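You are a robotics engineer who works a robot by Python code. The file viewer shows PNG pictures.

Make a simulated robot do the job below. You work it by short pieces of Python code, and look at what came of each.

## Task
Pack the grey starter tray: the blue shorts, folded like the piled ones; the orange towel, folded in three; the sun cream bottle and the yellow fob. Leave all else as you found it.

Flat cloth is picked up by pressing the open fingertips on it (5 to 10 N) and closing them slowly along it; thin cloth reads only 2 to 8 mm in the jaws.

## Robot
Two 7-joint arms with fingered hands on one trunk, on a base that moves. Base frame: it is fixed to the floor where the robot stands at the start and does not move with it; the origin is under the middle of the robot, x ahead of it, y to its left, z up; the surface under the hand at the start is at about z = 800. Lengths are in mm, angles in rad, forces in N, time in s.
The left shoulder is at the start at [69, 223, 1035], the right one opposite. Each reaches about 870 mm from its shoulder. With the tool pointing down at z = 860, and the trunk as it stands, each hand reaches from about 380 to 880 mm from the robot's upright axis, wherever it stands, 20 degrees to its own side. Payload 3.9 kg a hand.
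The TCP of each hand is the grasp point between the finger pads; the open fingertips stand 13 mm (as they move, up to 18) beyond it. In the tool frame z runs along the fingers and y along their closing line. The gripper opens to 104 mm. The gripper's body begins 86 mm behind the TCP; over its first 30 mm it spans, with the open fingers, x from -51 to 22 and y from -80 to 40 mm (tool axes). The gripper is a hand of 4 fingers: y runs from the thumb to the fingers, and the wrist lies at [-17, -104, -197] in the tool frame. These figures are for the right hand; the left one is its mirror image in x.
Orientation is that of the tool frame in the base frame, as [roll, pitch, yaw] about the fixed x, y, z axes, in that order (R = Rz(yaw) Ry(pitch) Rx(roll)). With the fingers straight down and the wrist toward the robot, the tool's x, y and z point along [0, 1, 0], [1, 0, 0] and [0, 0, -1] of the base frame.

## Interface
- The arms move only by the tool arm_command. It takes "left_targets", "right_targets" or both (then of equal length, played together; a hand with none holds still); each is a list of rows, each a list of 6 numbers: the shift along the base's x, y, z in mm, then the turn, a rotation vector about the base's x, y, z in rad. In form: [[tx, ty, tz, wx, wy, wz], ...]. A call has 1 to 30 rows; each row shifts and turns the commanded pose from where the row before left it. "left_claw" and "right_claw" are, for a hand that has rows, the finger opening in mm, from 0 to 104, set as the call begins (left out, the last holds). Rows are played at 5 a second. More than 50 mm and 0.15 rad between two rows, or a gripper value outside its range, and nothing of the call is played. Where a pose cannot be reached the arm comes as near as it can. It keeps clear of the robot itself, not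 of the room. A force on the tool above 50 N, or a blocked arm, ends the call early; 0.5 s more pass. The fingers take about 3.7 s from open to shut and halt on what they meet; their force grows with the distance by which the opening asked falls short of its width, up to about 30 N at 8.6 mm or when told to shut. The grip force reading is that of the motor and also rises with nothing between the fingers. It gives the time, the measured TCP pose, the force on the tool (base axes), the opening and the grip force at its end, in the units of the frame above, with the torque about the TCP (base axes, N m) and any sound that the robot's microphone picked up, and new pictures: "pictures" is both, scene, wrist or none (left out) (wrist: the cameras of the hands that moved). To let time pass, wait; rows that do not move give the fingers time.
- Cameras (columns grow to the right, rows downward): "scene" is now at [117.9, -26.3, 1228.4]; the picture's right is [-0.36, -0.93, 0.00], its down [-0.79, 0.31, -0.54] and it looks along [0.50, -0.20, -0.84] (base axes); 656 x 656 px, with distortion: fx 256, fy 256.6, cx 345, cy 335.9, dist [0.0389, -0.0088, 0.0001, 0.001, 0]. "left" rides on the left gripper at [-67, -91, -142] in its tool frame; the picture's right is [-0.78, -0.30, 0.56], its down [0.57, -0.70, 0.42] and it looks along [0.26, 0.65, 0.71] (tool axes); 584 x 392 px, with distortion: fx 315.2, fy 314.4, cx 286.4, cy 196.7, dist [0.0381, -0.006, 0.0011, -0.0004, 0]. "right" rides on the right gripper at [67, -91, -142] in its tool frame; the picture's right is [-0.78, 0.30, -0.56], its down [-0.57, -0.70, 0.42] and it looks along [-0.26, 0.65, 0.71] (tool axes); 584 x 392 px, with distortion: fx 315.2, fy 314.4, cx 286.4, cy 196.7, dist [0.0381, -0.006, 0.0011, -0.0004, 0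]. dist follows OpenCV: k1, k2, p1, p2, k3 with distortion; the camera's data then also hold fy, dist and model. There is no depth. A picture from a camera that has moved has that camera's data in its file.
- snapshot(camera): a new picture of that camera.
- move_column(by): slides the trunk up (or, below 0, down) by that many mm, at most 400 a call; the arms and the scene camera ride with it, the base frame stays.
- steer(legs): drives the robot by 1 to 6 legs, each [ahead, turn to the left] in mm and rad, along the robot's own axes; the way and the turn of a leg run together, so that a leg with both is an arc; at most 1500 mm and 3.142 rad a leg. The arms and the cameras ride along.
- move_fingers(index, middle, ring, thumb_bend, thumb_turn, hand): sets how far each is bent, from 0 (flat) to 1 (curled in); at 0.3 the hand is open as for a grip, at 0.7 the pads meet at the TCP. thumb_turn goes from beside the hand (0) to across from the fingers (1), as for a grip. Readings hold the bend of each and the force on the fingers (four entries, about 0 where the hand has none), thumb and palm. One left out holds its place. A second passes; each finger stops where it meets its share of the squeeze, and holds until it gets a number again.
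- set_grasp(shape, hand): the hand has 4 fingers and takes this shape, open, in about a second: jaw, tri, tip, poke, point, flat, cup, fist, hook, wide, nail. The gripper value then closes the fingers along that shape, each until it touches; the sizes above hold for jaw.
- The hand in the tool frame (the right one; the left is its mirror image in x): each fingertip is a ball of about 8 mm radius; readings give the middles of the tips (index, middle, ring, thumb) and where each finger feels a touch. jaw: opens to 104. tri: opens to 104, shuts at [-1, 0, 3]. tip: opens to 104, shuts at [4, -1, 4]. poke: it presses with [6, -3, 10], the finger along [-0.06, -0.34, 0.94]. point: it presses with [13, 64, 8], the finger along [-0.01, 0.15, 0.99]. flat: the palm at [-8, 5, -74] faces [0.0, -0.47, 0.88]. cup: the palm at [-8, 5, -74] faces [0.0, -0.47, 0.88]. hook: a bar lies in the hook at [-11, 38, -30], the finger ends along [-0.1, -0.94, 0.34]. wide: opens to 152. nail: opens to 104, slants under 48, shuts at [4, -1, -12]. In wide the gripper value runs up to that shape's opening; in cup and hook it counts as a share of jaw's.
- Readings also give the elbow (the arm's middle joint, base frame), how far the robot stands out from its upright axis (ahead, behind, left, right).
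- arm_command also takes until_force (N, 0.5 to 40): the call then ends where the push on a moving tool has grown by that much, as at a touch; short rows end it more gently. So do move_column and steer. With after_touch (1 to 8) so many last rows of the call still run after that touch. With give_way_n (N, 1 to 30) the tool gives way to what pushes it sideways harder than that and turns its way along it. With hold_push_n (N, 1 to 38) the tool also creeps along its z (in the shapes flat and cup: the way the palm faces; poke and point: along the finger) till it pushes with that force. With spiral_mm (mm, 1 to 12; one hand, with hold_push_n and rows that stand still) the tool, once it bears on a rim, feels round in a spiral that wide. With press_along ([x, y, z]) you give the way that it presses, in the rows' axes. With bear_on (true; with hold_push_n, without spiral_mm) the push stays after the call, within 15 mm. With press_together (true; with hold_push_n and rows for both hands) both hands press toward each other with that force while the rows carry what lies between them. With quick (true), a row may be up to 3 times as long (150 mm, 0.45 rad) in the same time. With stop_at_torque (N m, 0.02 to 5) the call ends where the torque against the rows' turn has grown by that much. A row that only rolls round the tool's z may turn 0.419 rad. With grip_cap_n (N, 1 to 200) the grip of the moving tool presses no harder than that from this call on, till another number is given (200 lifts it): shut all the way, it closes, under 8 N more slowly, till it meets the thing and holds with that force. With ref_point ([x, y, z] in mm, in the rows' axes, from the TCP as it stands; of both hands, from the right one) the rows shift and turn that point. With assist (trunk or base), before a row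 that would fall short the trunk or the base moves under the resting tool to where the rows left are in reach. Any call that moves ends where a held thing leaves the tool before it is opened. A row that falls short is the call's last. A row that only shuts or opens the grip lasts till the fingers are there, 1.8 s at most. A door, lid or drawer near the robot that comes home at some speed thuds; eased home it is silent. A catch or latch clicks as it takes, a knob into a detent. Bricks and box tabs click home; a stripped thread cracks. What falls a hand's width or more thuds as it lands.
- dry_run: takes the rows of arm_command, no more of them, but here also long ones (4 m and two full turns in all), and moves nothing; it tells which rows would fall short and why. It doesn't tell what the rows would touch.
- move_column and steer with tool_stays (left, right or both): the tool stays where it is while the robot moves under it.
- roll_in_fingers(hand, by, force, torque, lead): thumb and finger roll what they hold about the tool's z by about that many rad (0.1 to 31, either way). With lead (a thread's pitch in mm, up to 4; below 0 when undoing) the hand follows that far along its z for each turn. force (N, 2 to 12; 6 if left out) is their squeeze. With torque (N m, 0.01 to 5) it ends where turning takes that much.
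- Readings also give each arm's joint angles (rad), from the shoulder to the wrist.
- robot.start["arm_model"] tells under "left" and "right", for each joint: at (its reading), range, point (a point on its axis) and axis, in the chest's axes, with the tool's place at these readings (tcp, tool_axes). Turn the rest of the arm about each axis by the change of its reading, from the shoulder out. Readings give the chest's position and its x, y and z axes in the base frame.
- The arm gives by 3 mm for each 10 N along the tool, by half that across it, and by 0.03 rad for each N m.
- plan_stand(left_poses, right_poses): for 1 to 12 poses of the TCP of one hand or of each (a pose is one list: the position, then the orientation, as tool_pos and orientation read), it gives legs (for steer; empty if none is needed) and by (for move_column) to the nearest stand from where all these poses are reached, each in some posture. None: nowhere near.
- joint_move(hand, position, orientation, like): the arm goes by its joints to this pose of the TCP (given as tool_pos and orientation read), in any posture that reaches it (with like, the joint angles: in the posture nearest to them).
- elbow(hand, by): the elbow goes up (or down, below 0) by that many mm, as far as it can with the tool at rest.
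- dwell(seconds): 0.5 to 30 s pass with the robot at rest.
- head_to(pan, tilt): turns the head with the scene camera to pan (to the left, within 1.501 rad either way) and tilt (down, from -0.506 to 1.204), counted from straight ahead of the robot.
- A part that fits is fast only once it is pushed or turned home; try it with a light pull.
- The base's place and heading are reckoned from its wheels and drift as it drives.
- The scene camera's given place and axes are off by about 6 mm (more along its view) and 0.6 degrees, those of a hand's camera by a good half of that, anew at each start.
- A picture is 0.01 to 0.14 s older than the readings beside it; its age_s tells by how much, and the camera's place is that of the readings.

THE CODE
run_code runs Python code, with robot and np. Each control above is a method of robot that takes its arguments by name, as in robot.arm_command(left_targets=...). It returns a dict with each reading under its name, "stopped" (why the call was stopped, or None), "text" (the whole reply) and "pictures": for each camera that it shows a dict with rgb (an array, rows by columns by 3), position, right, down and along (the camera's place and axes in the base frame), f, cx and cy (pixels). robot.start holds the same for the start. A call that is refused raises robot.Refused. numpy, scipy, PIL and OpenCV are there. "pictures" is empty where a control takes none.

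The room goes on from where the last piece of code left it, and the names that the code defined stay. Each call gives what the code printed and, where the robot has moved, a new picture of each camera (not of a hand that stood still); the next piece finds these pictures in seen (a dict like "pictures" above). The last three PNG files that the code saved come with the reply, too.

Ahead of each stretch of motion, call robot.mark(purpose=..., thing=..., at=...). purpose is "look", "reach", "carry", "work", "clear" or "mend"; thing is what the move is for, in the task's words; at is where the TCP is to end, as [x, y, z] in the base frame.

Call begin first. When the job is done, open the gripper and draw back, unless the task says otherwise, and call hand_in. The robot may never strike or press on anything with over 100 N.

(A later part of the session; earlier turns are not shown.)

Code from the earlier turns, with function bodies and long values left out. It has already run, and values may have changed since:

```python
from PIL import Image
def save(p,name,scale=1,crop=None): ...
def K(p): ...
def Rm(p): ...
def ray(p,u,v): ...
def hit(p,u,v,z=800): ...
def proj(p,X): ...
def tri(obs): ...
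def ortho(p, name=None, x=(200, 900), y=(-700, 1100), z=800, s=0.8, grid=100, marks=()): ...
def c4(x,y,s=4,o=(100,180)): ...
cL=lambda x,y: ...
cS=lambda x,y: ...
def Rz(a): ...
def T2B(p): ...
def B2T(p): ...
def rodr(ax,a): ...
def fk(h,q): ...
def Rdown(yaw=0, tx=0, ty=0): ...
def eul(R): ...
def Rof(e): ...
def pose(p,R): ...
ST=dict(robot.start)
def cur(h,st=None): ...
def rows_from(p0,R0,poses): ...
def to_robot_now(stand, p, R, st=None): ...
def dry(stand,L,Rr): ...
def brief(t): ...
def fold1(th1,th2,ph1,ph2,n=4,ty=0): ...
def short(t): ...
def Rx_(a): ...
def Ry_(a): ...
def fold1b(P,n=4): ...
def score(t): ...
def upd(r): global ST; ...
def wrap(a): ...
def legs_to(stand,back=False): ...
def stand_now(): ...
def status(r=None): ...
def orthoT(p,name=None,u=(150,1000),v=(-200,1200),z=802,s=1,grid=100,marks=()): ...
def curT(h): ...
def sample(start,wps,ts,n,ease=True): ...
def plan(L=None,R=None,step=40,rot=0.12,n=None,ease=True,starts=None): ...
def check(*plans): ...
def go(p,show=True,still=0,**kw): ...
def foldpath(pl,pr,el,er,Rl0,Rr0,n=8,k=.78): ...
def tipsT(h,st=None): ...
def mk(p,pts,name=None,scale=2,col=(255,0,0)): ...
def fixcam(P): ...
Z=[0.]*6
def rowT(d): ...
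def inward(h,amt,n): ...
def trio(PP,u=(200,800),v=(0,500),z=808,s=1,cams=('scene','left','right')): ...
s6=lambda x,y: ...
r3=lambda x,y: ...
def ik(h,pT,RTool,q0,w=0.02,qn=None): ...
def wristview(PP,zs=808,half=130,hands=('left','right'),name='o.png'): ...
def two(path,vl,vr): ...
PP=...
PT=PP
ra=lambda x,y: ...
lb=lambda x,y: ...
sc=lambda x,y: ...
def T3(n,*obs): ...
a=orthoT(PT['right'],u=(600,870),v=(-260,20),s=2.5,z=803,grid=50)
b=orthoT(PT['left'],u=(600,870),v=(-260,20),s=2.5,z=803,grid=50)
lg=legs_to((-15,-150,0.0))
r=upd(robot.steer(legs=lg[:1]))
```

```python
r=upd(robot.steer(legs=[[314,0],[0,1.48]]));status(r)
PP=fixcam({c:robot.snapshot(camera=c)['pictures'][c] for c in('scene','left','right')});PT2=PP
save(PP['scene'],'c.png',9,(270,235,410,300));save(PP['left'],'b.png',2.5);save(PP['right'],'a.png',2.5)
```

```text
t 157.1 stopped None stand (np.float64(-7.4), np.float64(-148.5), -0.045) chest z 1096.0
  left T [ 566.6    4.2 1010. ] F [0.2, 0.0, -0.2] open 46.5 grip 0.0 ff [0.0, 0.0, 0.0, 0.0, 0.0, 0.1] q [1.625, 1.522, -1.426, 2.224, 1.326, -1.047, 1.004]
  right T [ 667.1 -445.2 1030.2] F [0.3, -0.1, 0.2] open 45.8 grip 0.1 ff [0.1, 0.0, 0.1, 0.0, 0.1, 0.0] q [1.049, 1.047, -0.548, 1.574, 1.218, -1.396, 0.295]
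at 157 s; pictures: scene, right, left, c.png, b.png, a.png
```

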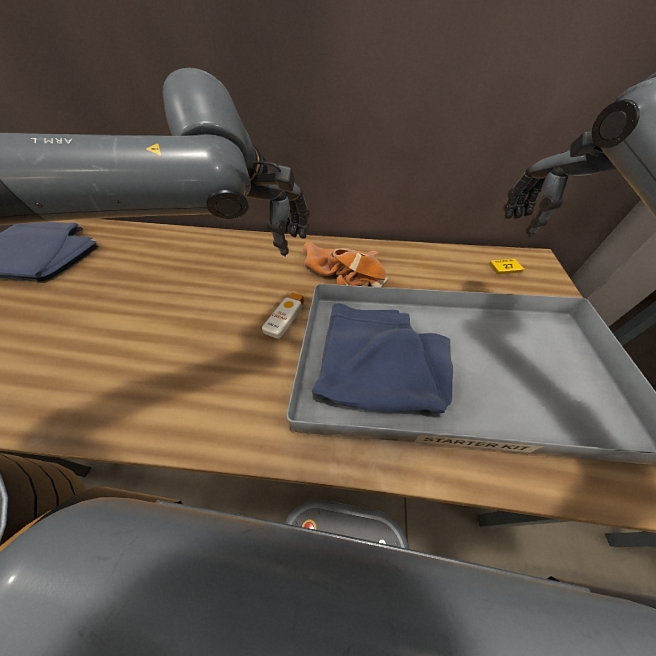

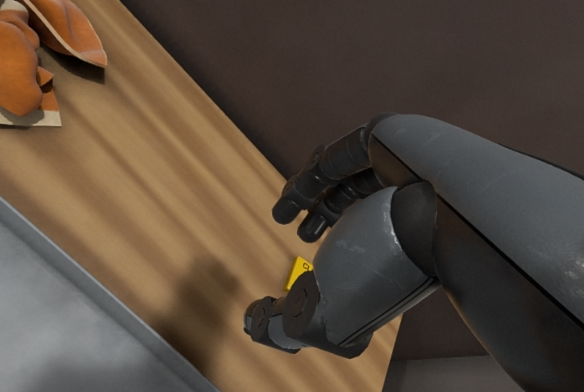

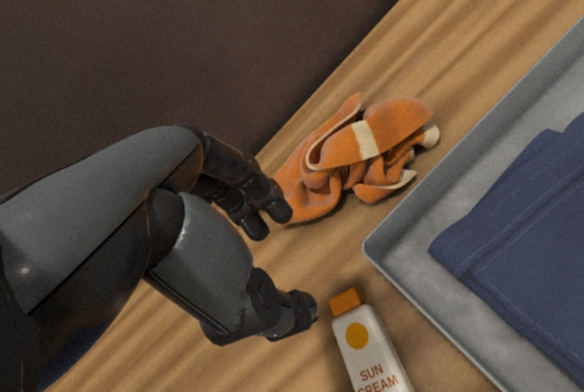

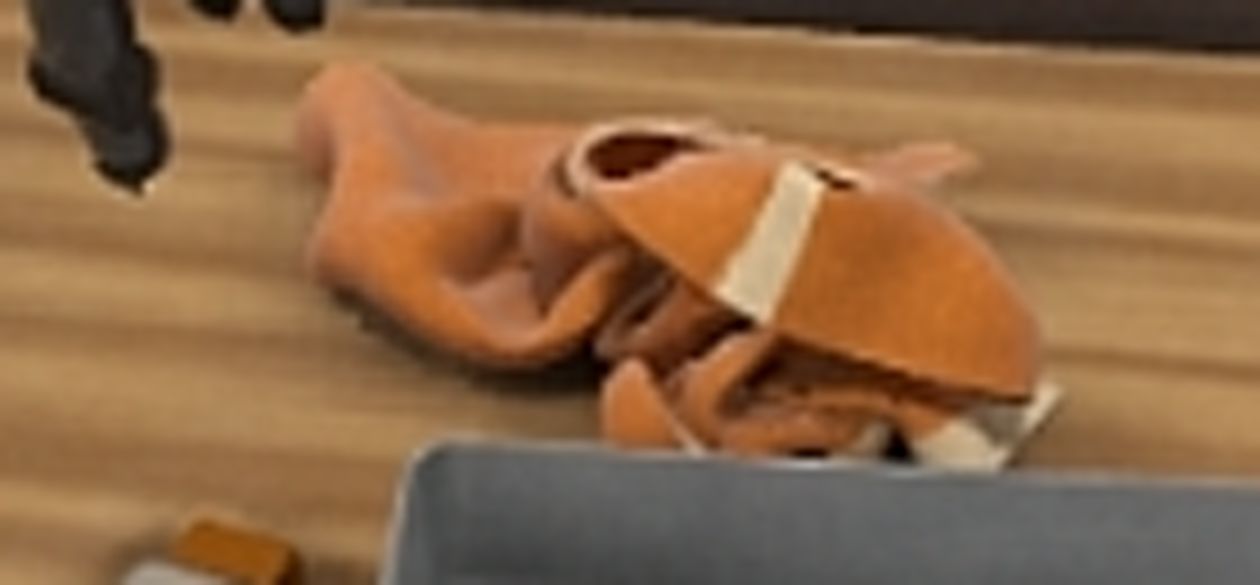

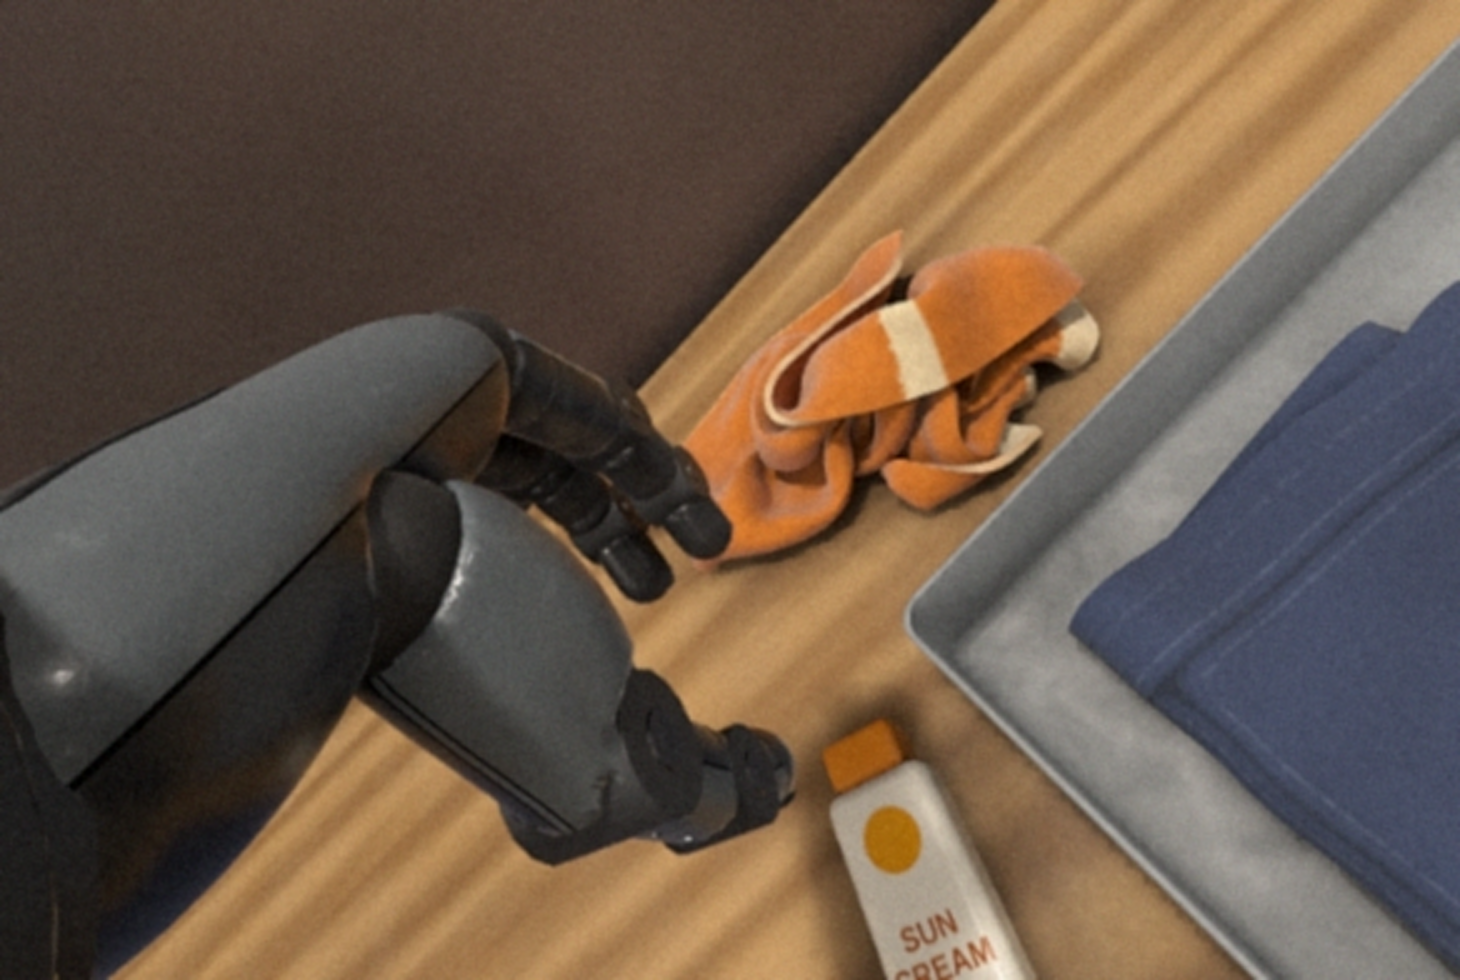

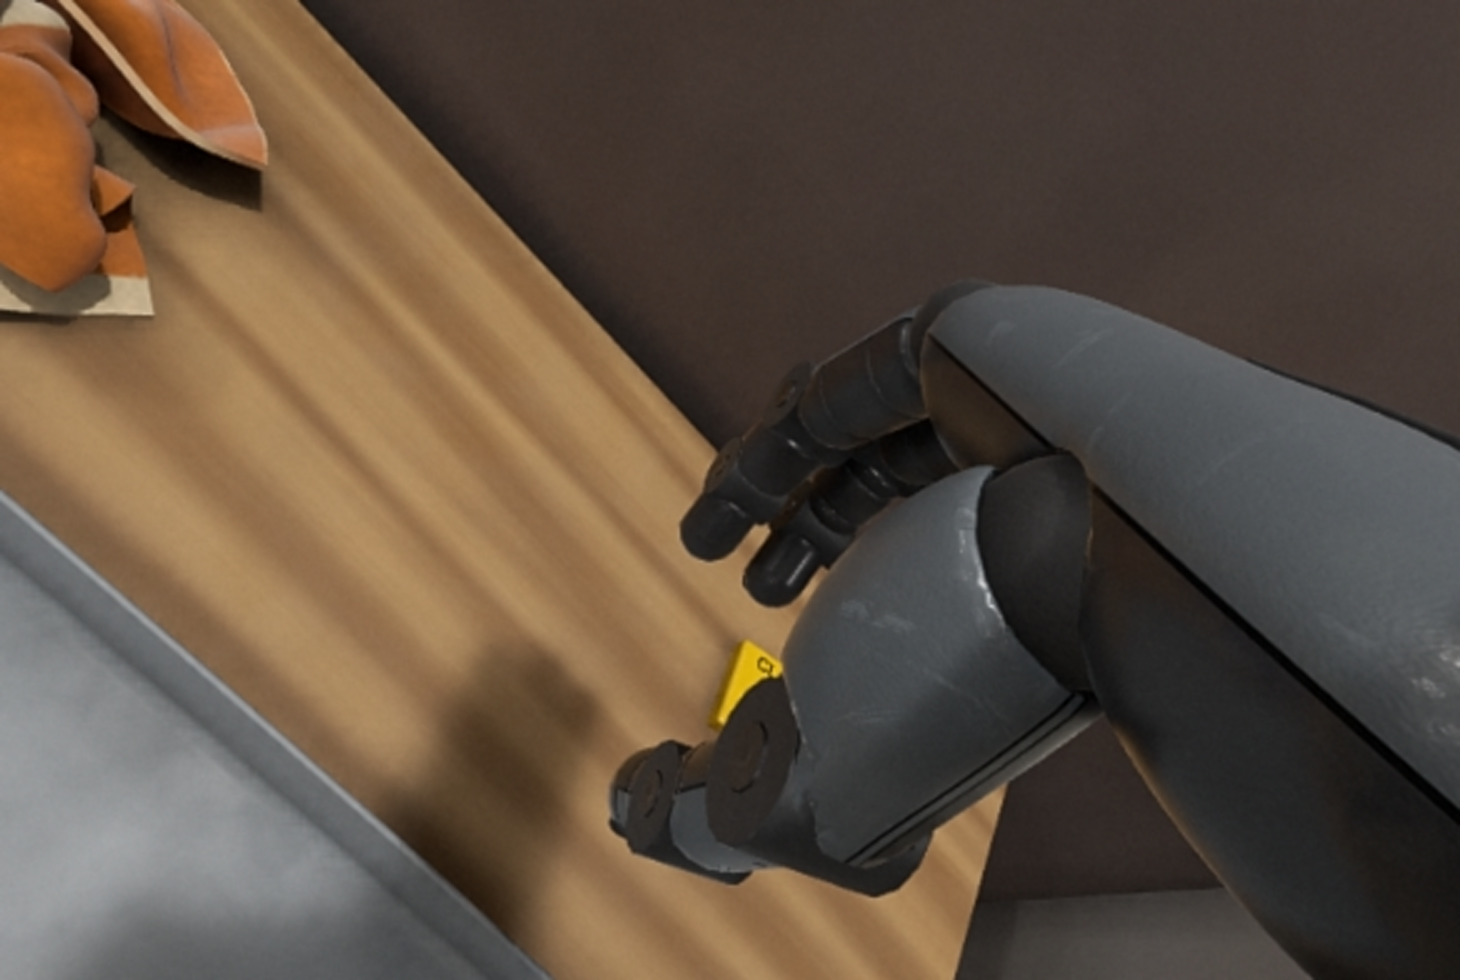

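```python
robot.mark(purpose="reach",thing="the orange towel",at=T2B((720,-195,815)).tolist())
upd(robot.set_grasp(shape='tip',hand='left'));upd(robot.set_grasp(shape='tip',hand='right'))
Lw=[((640,-55,930),Rdown(-0.8))];Rw=[((735,-245,890),Rdown(0.8))]
p=plan(L=Lw,R=Rw,step=25);c=check(p);print(c)
if 'every' in c[2]:
    r=go(p,pictures='both',left_claw=30,right_claw=30,still=3)
    PP=fixcam(r['pictures']);PT3=PP;save(PP['left'],'b.png',2.5);save(PP['right'],'a.png',2.5)
    print(ST['left_fingertips'],ST['right_fingertips'])
```

```text
(11, 1, 'every row is in reach')
t 162.9 stopped None stand (np.float64(-7.4), np.float64(-148.5), -0.046) chest z 1096.0
  left T [640.5 -55.2 929.7] F [0.3, -0.2, -0.1] open 31.2 grip 0.0 ff [0.0, 0.0, 0.1, 0.1, 0.0, 0.0] q [1.484, 1.178, -1.414, 1.792, 1.595, -0.794, 0.209]
  right T [ 735.  -245.   889.9] F [0.4, 0.0, 0.5] open 29.6 grip 0.1 ff [0.0, 0.0, 0.1, 0.0, 0.0, 0.1] q [1.197, 0.504, -0.763, 1.058, 1.244, -1.147, -0.23]
  # left joints allow a turn about the tool's z of: [1.571, -2.967]
  # right joints allow a turn about the tool's z of: [1.92, -0.349]
[[-8.5, 21.2, 3.7], [11.1, -3.6, -45.6], [29.7, -7.1, -54.7], [-0.4, -24.1, 2.3]] [[8.9, 20.2, 4.6], [-10.8, -3.1, -46.1], [-30.2, -7.1, -54.4], [-0.3, -23.5, 3.8]]
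at 163 s; pictures: scene, right, left, b.png, a.png
```

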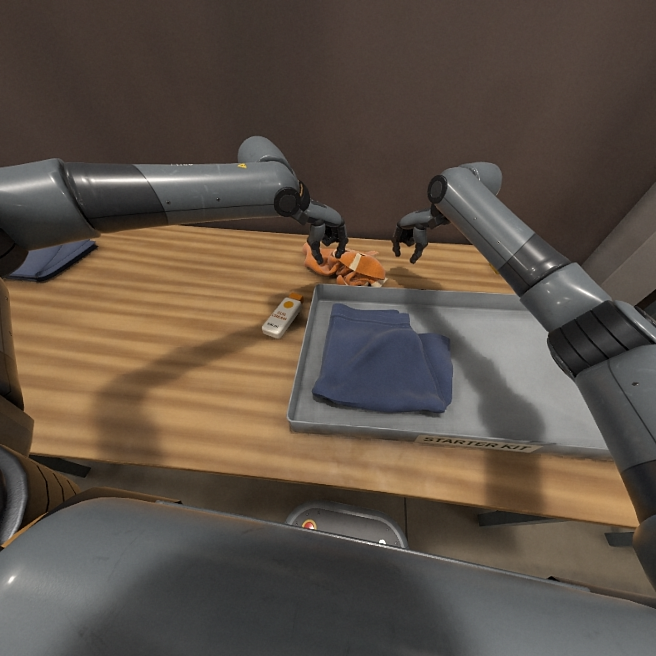

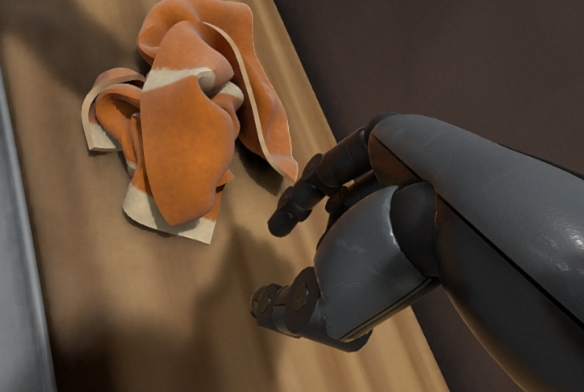

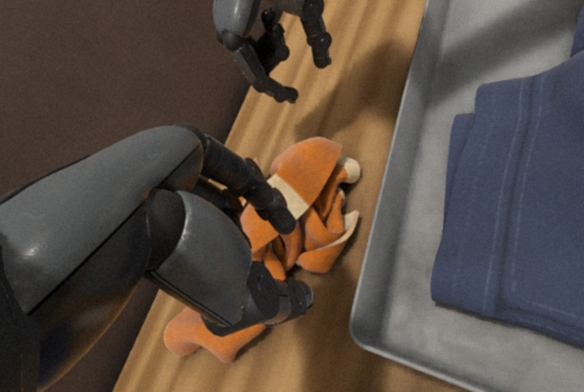

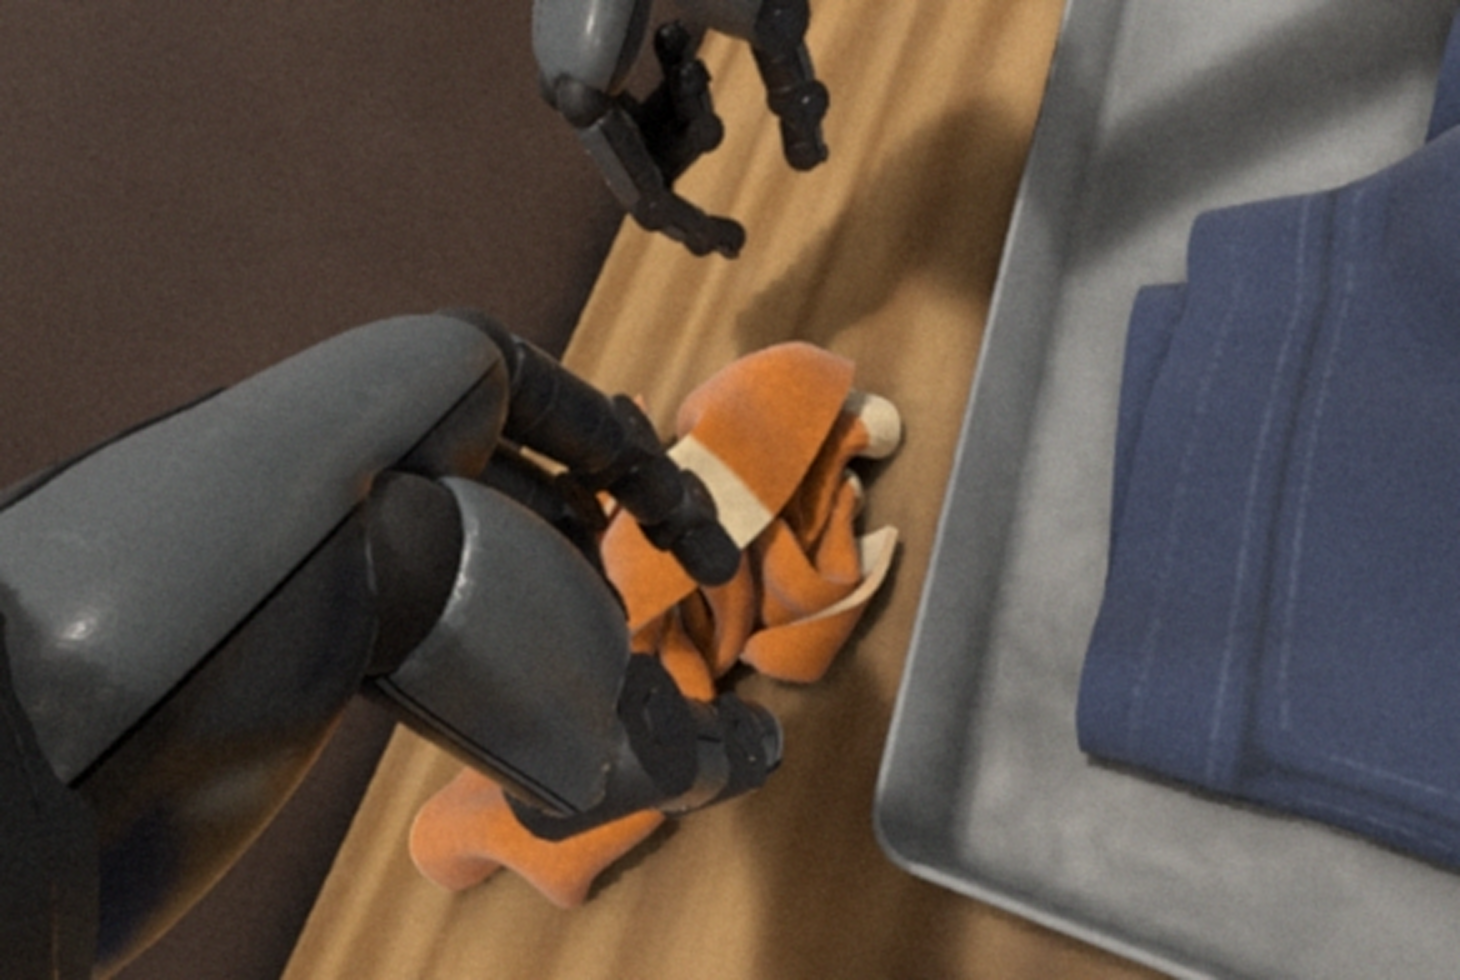

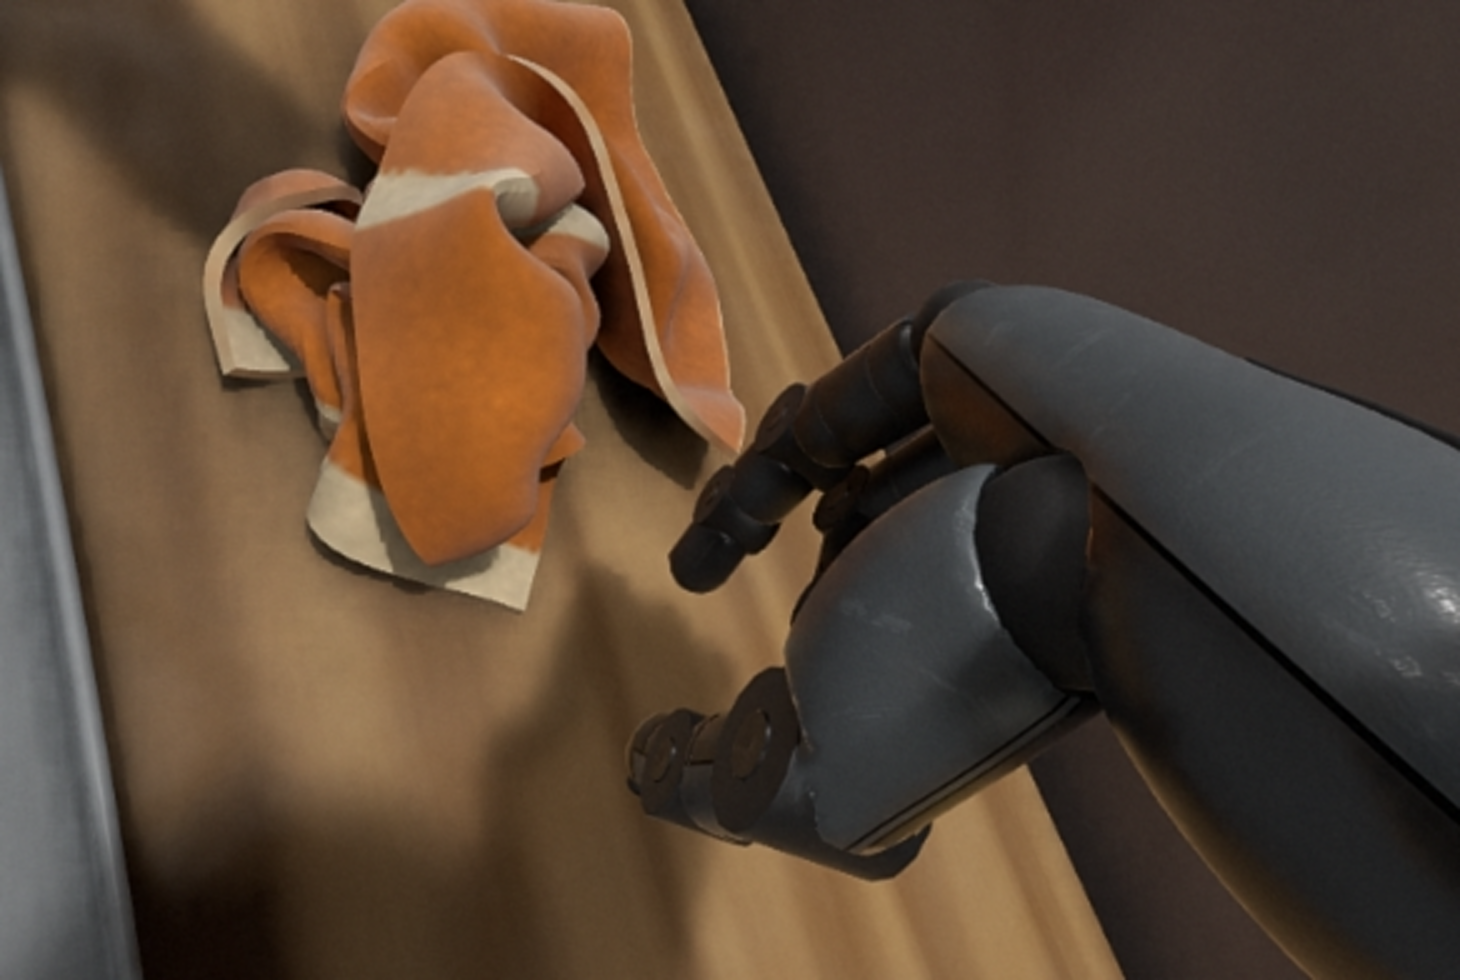

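```python
q=lambda x,y:c4(x,y,2.5,(0,0))
R_,L_=PT3['right'],PT3['left']
T3('C',(R_,*q(222,372)),(L_,*q(895,527)))
T3('C (two left views)',(PT2['left'],*q(1041,430)),(L_,*q(895,527)),(R_,*q(222,372)))
T3('E',(R_,*q(428,565)),(L_,*q(853,362)))
T3('E rr',(R_,*q(428,565)),(PT2['right'],*q(52,290)))
T3('B rr',(R_,*q(526,610)),(PT2['right'],*q(153,315)))
T3('D rr',(R_,*q(584,440)),(PT2['right'],*q(134,188)))
T3('A rr',(R_,*q(740,452)),(PT2['right'],*q(266,168)))
T3('Cloop',(R_,*q(300,172)),(L_,*q(815,680)))
a=orthoT(R_,u=(600,830),v=(-260,-30),s=3,z=804,grid=25);b=orthoT(L_,u=(600,830),v=(-260,-30),s=3,z=810,grid=25)
Image.fromarray(np.hstack([a,b])).save('o.png')
save(R_,'a.png',6,(70,55,250,255));save(L_,'b.png',8,(280,125,380,285))
print('rim',B2T(hit(L_,*q(950,500),860)),B2T(hit(R_,*q(65,500),860)))
```

```text
C [ 661.8 -130.6  817.6] [array([-2.4,  1. ]), array([-1.7,  0.1])]
C (two left views) [ 660.9 -130.6  816.2] [array([-1.9, -1.3]), array([-0.3,  0.8]), array([-4.2,  2. ])]
E [ 697. -197.  828.] [array([-4.5,  2.5]), array([-3.1,  0.1])]
E rr [ 694.7 -200.   840.8] [array([-1.3,  0.2]), array([ 0.8, -0.3])]
B rr [ 726.1 -211.5  820.5] [array([-1.9,  0.7]), array([ 1. , -0.8])]
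D rr [ 749.6 -167.6  842. ] [array([-0.9,  0.7]), array([ 0.3, -0.7])]
A rr [ 800.5 -180.2  852.1] [array([-1. ,  1.4]), array([ 0.1, -1.2])]
Cloop [682.3 -66.8 823.6] [array([-14.2,   4.4]), array([-11.8,  -1.7])]
rim [ 623.3 -125.7  860. ] [ 627.7 -184.2  860. ]
at 163 s; pictures: o.png, a.png, b.png
```

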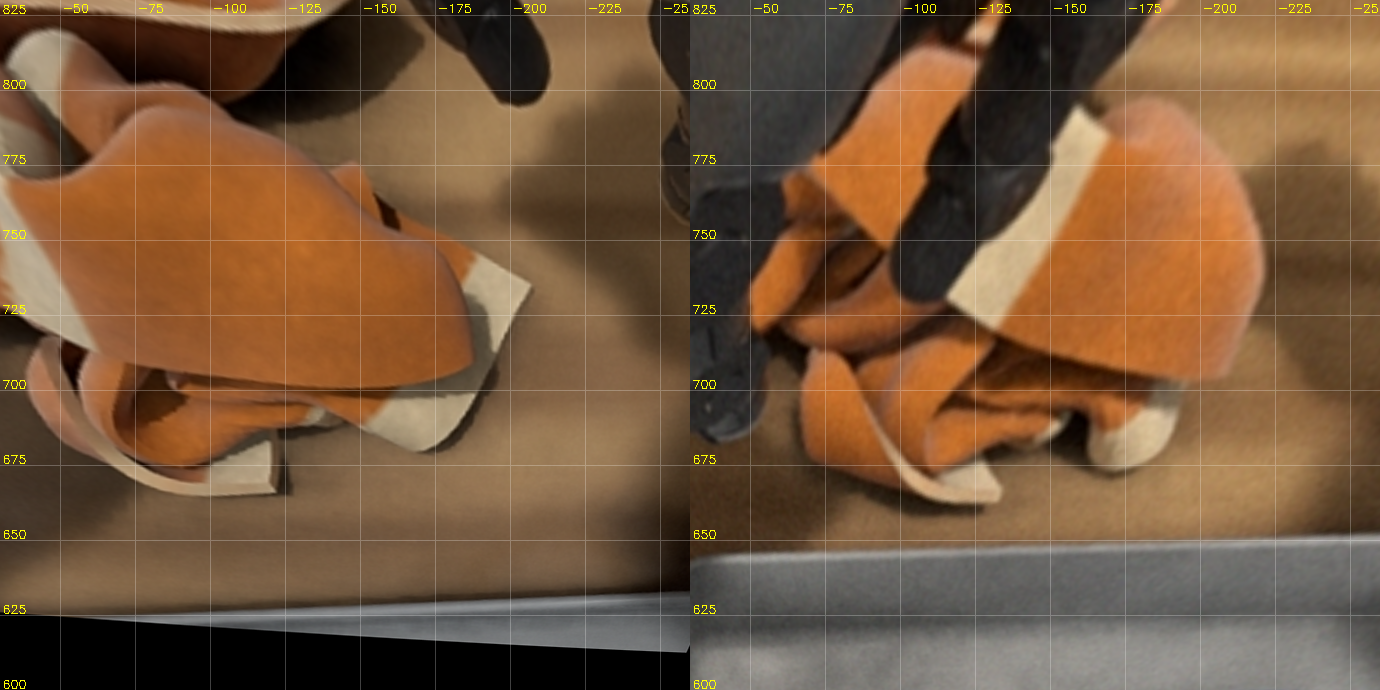

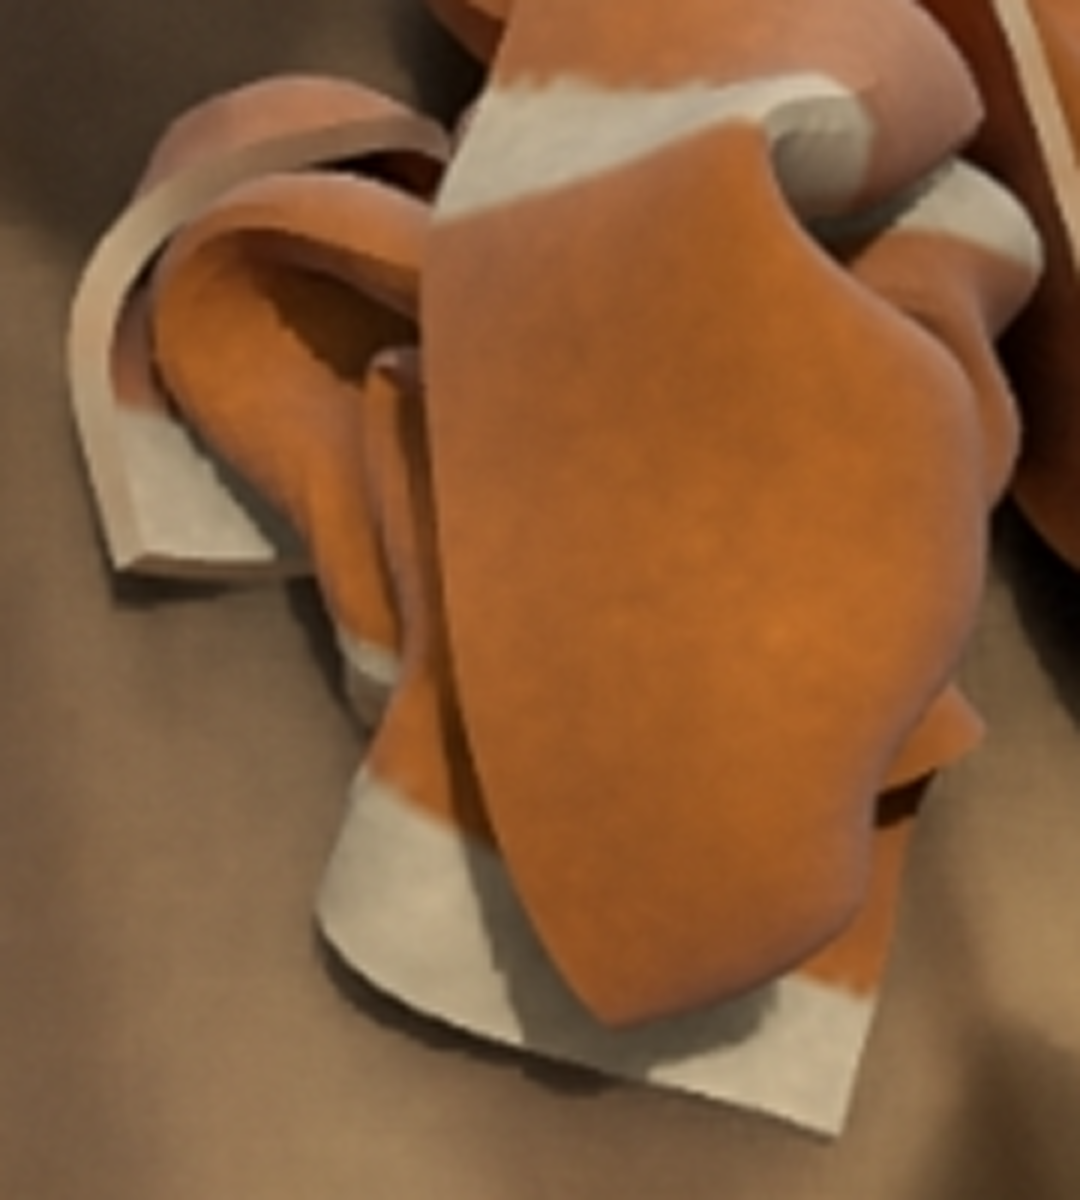

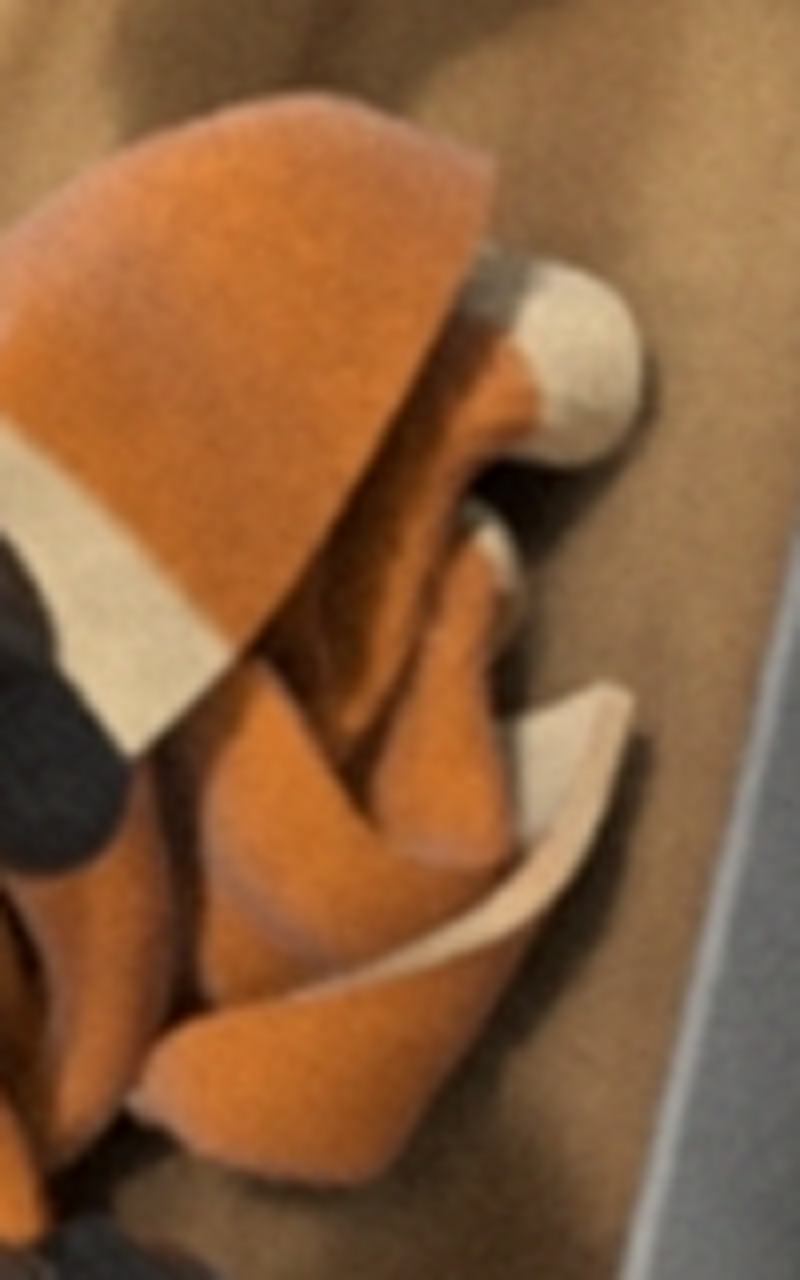

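```python
def tcp_for(h,tip,pos,R): return np.array(pos,float)-R@np.array(ST[h+'_fingertips'][tip])
RB=Rdown(0.65,0.16,0.3)
pi_=np.array([732,-194,0.])
Rw=[(tcp_for('right',0,pi_+[3,-12,850],RB),RB),(tcp_for('right',0,pi_+[0,0,822],RB),RB)]
p=plan(R=Rw,step=15);print(check(p))
r=go(p,pictures='wrist',show=False)
PP=fixcam(r['pictures']);wristview(PP,804,half=80,hands=('right',))
```

```text
(6, 1, 'every row is in reach')
right [[ 731.4 -193.5  822.7]
 [ 739.  -230.4  868.3]
 [ 748.8 -249.4  871.1]
 [ 702.3 -227.   827.6]]
at 165 s; pictures: scene, right, o.png
```

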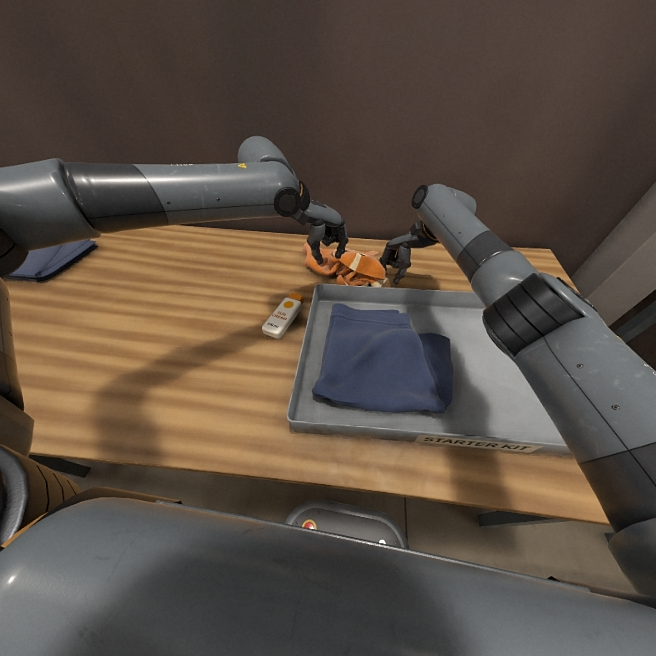

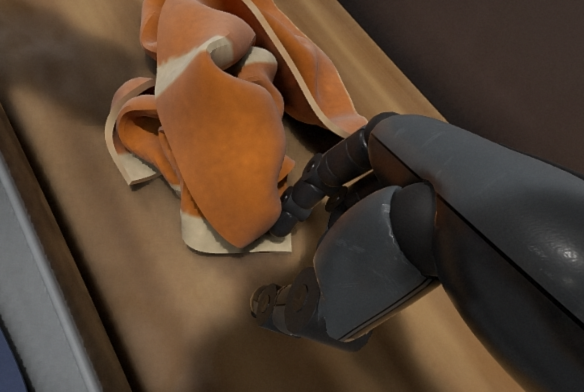

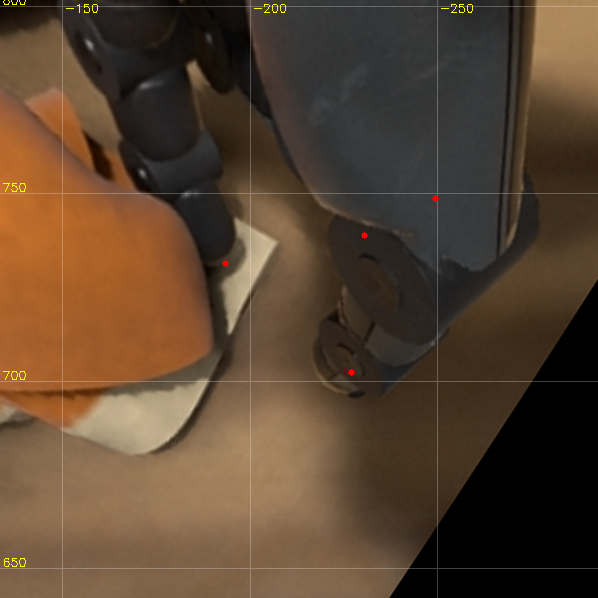

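```python
robot.mark(purpose="work",thing="the orange towel",at=T2B((730,-265,815)).tolist())
r=upd(robot.arm_command(right_targets=[rowT((0.3,0,-3))]*7,until_force=2.5));status(r);print(tipsT('right'))
r=upd(robot.arm_command(right_targets=[Z]*2+[rowT((1.2,-6,0))]*10,hold_push_n=3,pictures='both'));status(r);print(tipsT('right'))
PP=fixcam(r['pictures']);wristview(PP,804,half=110,hands=('right',))
```

```text
t 166.2 stopped stopped in row 6 (right hand): the force on the tool changed by as much as was asked; the commanded pose now lies on the row's line, as far along as the tool got stand (np.float64(-7.4), np.float64(-148.5), -0.046) chest z 1094.9
  left T [640.1 -55.2 930.1] F [0.3, -0.1, -0.1] open 31.2 grip 0.1 ff [0.0, 0.0, 0.0, 0.0, 0.1, 0.0] q [1.484, 1.18, -1.414, 1.792, 1.597, -0.796, 0.209]
  right T [ 721.4 -213.5  817.4] F [0.4, -0.1, 2.2] open 31.4 grip 0.1 ff [0.0, 0.0, 0.0, 0.1, 0.0, 0.0] q [1.388, 0.241, -0.935, 0.408, 1.606, -1.136, -0.284]
  # right hand out of reach, approached as far as the arm can: row 5 (row 5: the arm is stretched; short by 4.0 mm and 0.0 rad)
  # right joints allow a turn about the tool's z of: [1.222, 0.0]
  # stopped in row 6 (right hand): the force on the tool changed by as much as was asked; the commanded pose now lies on the row's line, as far along as the tool got
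[[ 733.1 -192.8  812.9]
 [ 738.5 -230.8  858.1]
 [ 748.3 -249.7  860.9]
 [ 701.9 -227.2  817.4]]
t 167.4 stopped None stand (np.float64(-7.4), np.float64(-148.5), -0.046) chest z 1094.9
  left T [639.7 -54.9 930.4] F [0.3, 0.0, -0.2] open 31.2 grip 0.0 ff [0.0, 0.1, 0.0, 0.0, 0.1, 0.0] q [1.484, 1.18, -1.414, 1.792, 1.597, -0.796, 0.209]
  right T [ 722.4 -225.4  817.7] F [0.2, 1.2, 4.0] open 31.4 grip 0.0 ff [0.1, 0.0, 0.0, 0.1, 0.0, 0.0] q [1.393, 0.243, -0.916, 0.374, 1.609, -1.147, -0.326]
  # right hand out of reach, approached as far as the arm can: row 5 (row 5: the arm is stretched; short by 4.0 mm and 0.0 rad)
  # right joints allow a turn about the tool's z of: [1.222, 0.0]
[[ 734.7 -204.6  813.4]
 [ 739.5 -242.7  858.4]
 [ 749.3 -261.6  861.1]
 [ 702.9 -239.1  817.6]]
right [[ 734.7 -204.6  813.4]
 [ 739.5 -242.7  858.4]
 [ 749.3 -261.6  861.1]
 [ 702.9 -239.1  817.6]]
at 167 s; pictures: scene, right, o.png
```

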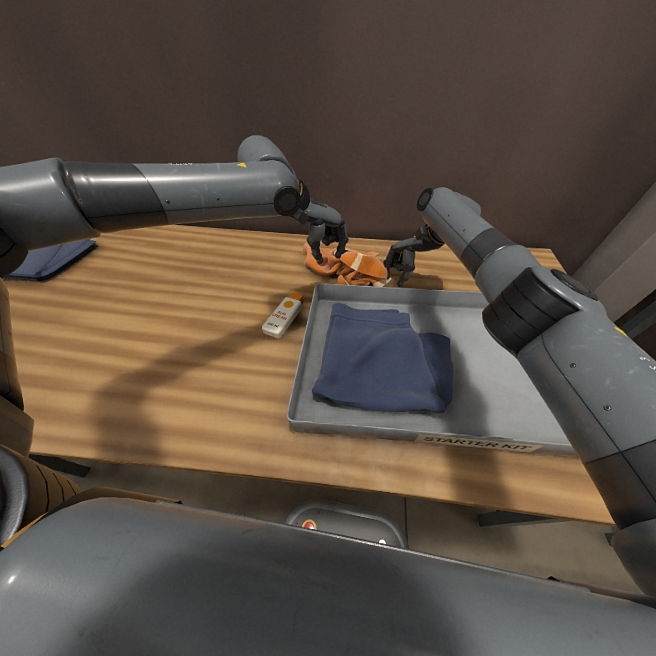

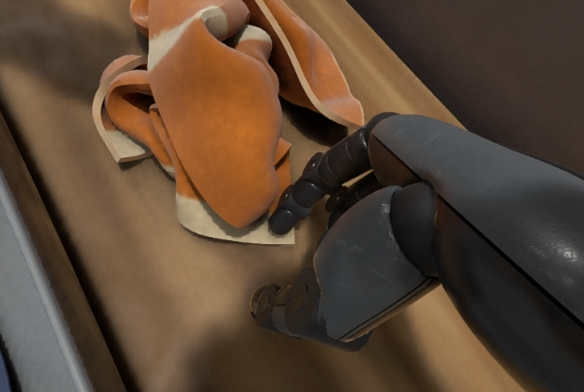

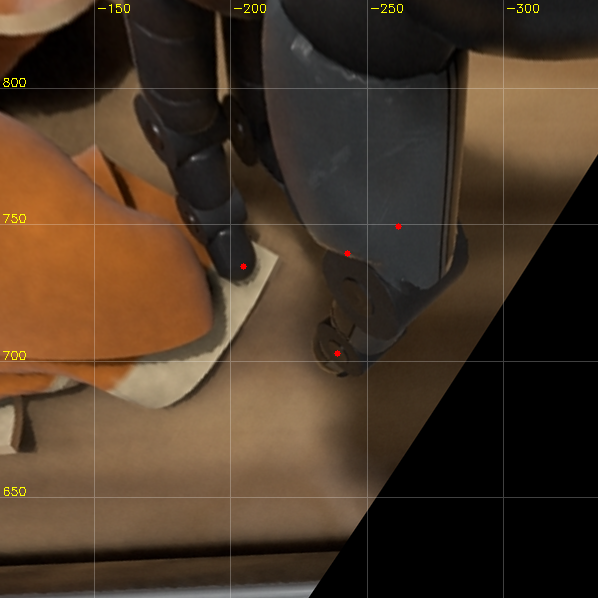

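```python
r=upd(robot.arm_command(right_targets=[rowT((-4,-4,0))]*2+[rowT((-1.5,-6.5,0))]*9,hold_push_n=3,pictures='both'));status(r)
PP=fixcam(r['pictures']);wristview(PP,804,half=130,hands=('right',))
```

```text
t 170.1 stopped None stand (np.float64(-7.4), np.float64(-148.5), -0.046) chest z 1094.9
  left T [639.8 -54.9 930.3] F [0.3, 0.0, -0.2] open 31.2 grip 0.0 ff [0.1, 0.0, 0.0, 0.0, 0.1, 0.1] q [1.489, 1.18, -1.419, 1.792, 1.599, -0.792, 0.209]
  right T [ 700.9 -292.8  817.2] F [0.4, 1.6, 4.7] open 30.8 grip 0.0 ff [0.1, 0.0, 0.0, 0.1, 0.1, 0.0] q [1.187, 0.562, -0.892, 0.883, 1.569, -1.175, -0.18]
  # right joints allow a turn about the tool's z of: [1.571, -0.175]
right [[ 711.8 -271.6  812.2]
 [ 717.9 -310.2  857.9]
 [ 727.7 -329.1  860.6]
 [ 681.4 -306.5  817.1]]
at 170 s; pictures: scene, right, o.png
```

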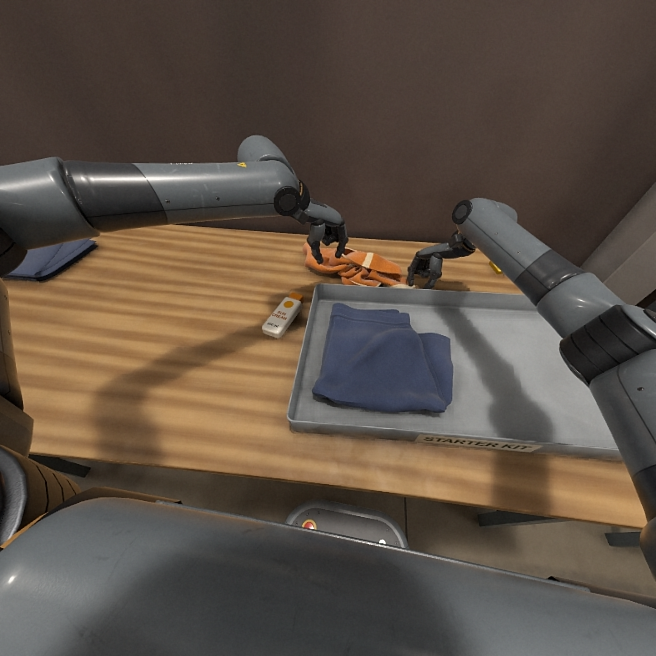

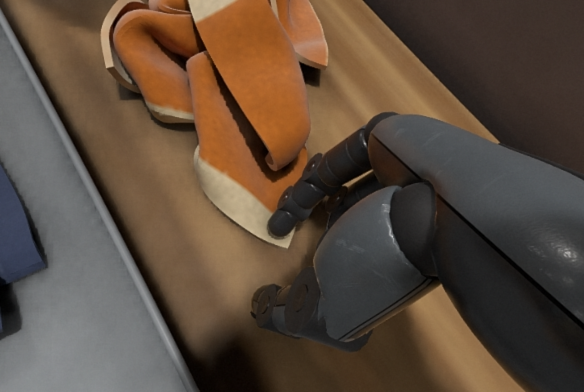

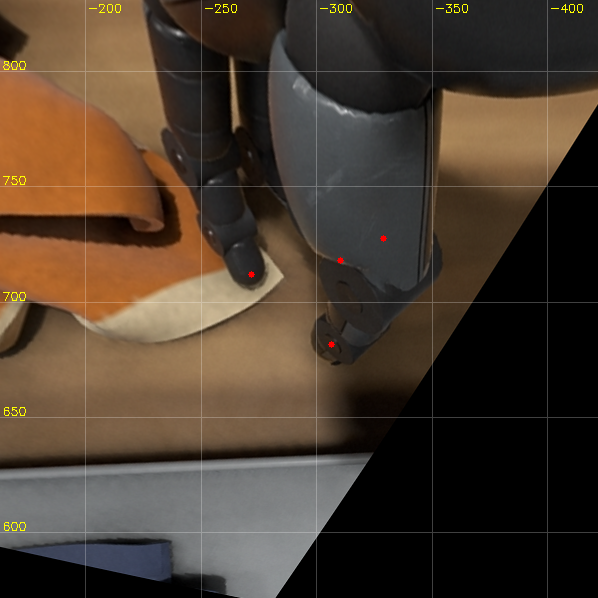

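```python
r=upd(robot.arm_command(right_targets=[rowT((-1,-6.5,0))]*7,hold_push_n=3,pictures='both'));status(r)
PP=fixcam(r['pictures']);wristview(PP,804,half=130,hands=('right',))
PLc=fixcam(robot.snapshot(camera='left')['pictures'])['left'];save(PLc,'b.png',2.5)
```

```text
t 172.0 stopped None stand (np.float64(-7.4), np.float64(-148.5), -0.046) chest z 1094.9
  left T [639.8 -55.3 930.3] F [0.2, 0.1, 0.0] open 31.2 grip 0.0 ff [0.0, 0.0, 0.0, 0.1, 0.0, 0.0] q [1.489, 1.18, -1.419, 1.792, 1.599, -0.792, 0.209]
  right T [ 693.6 -338.7  817.3] F [0.5, 0.8, 3.0] open 31.7 grip 0.1 ff [0.0, 0.0, 0.0, 0.0, 0.0, 0.1] q [1.141, 0.644, -0.853, 0.92, 1.59, -1.208, -0.236]
  # right joints allow a turn about the tool's z of: [1.745, -0.175]
right [[ 704.2 -318.4  813.1]
 [ 710.6 -356.1  858. ]
 [ 720.4 -375.1  860.7]
 [ 674.1 -352.4  817.2]]
at 172 s; pictures: scene, right, o.png, b.png
```

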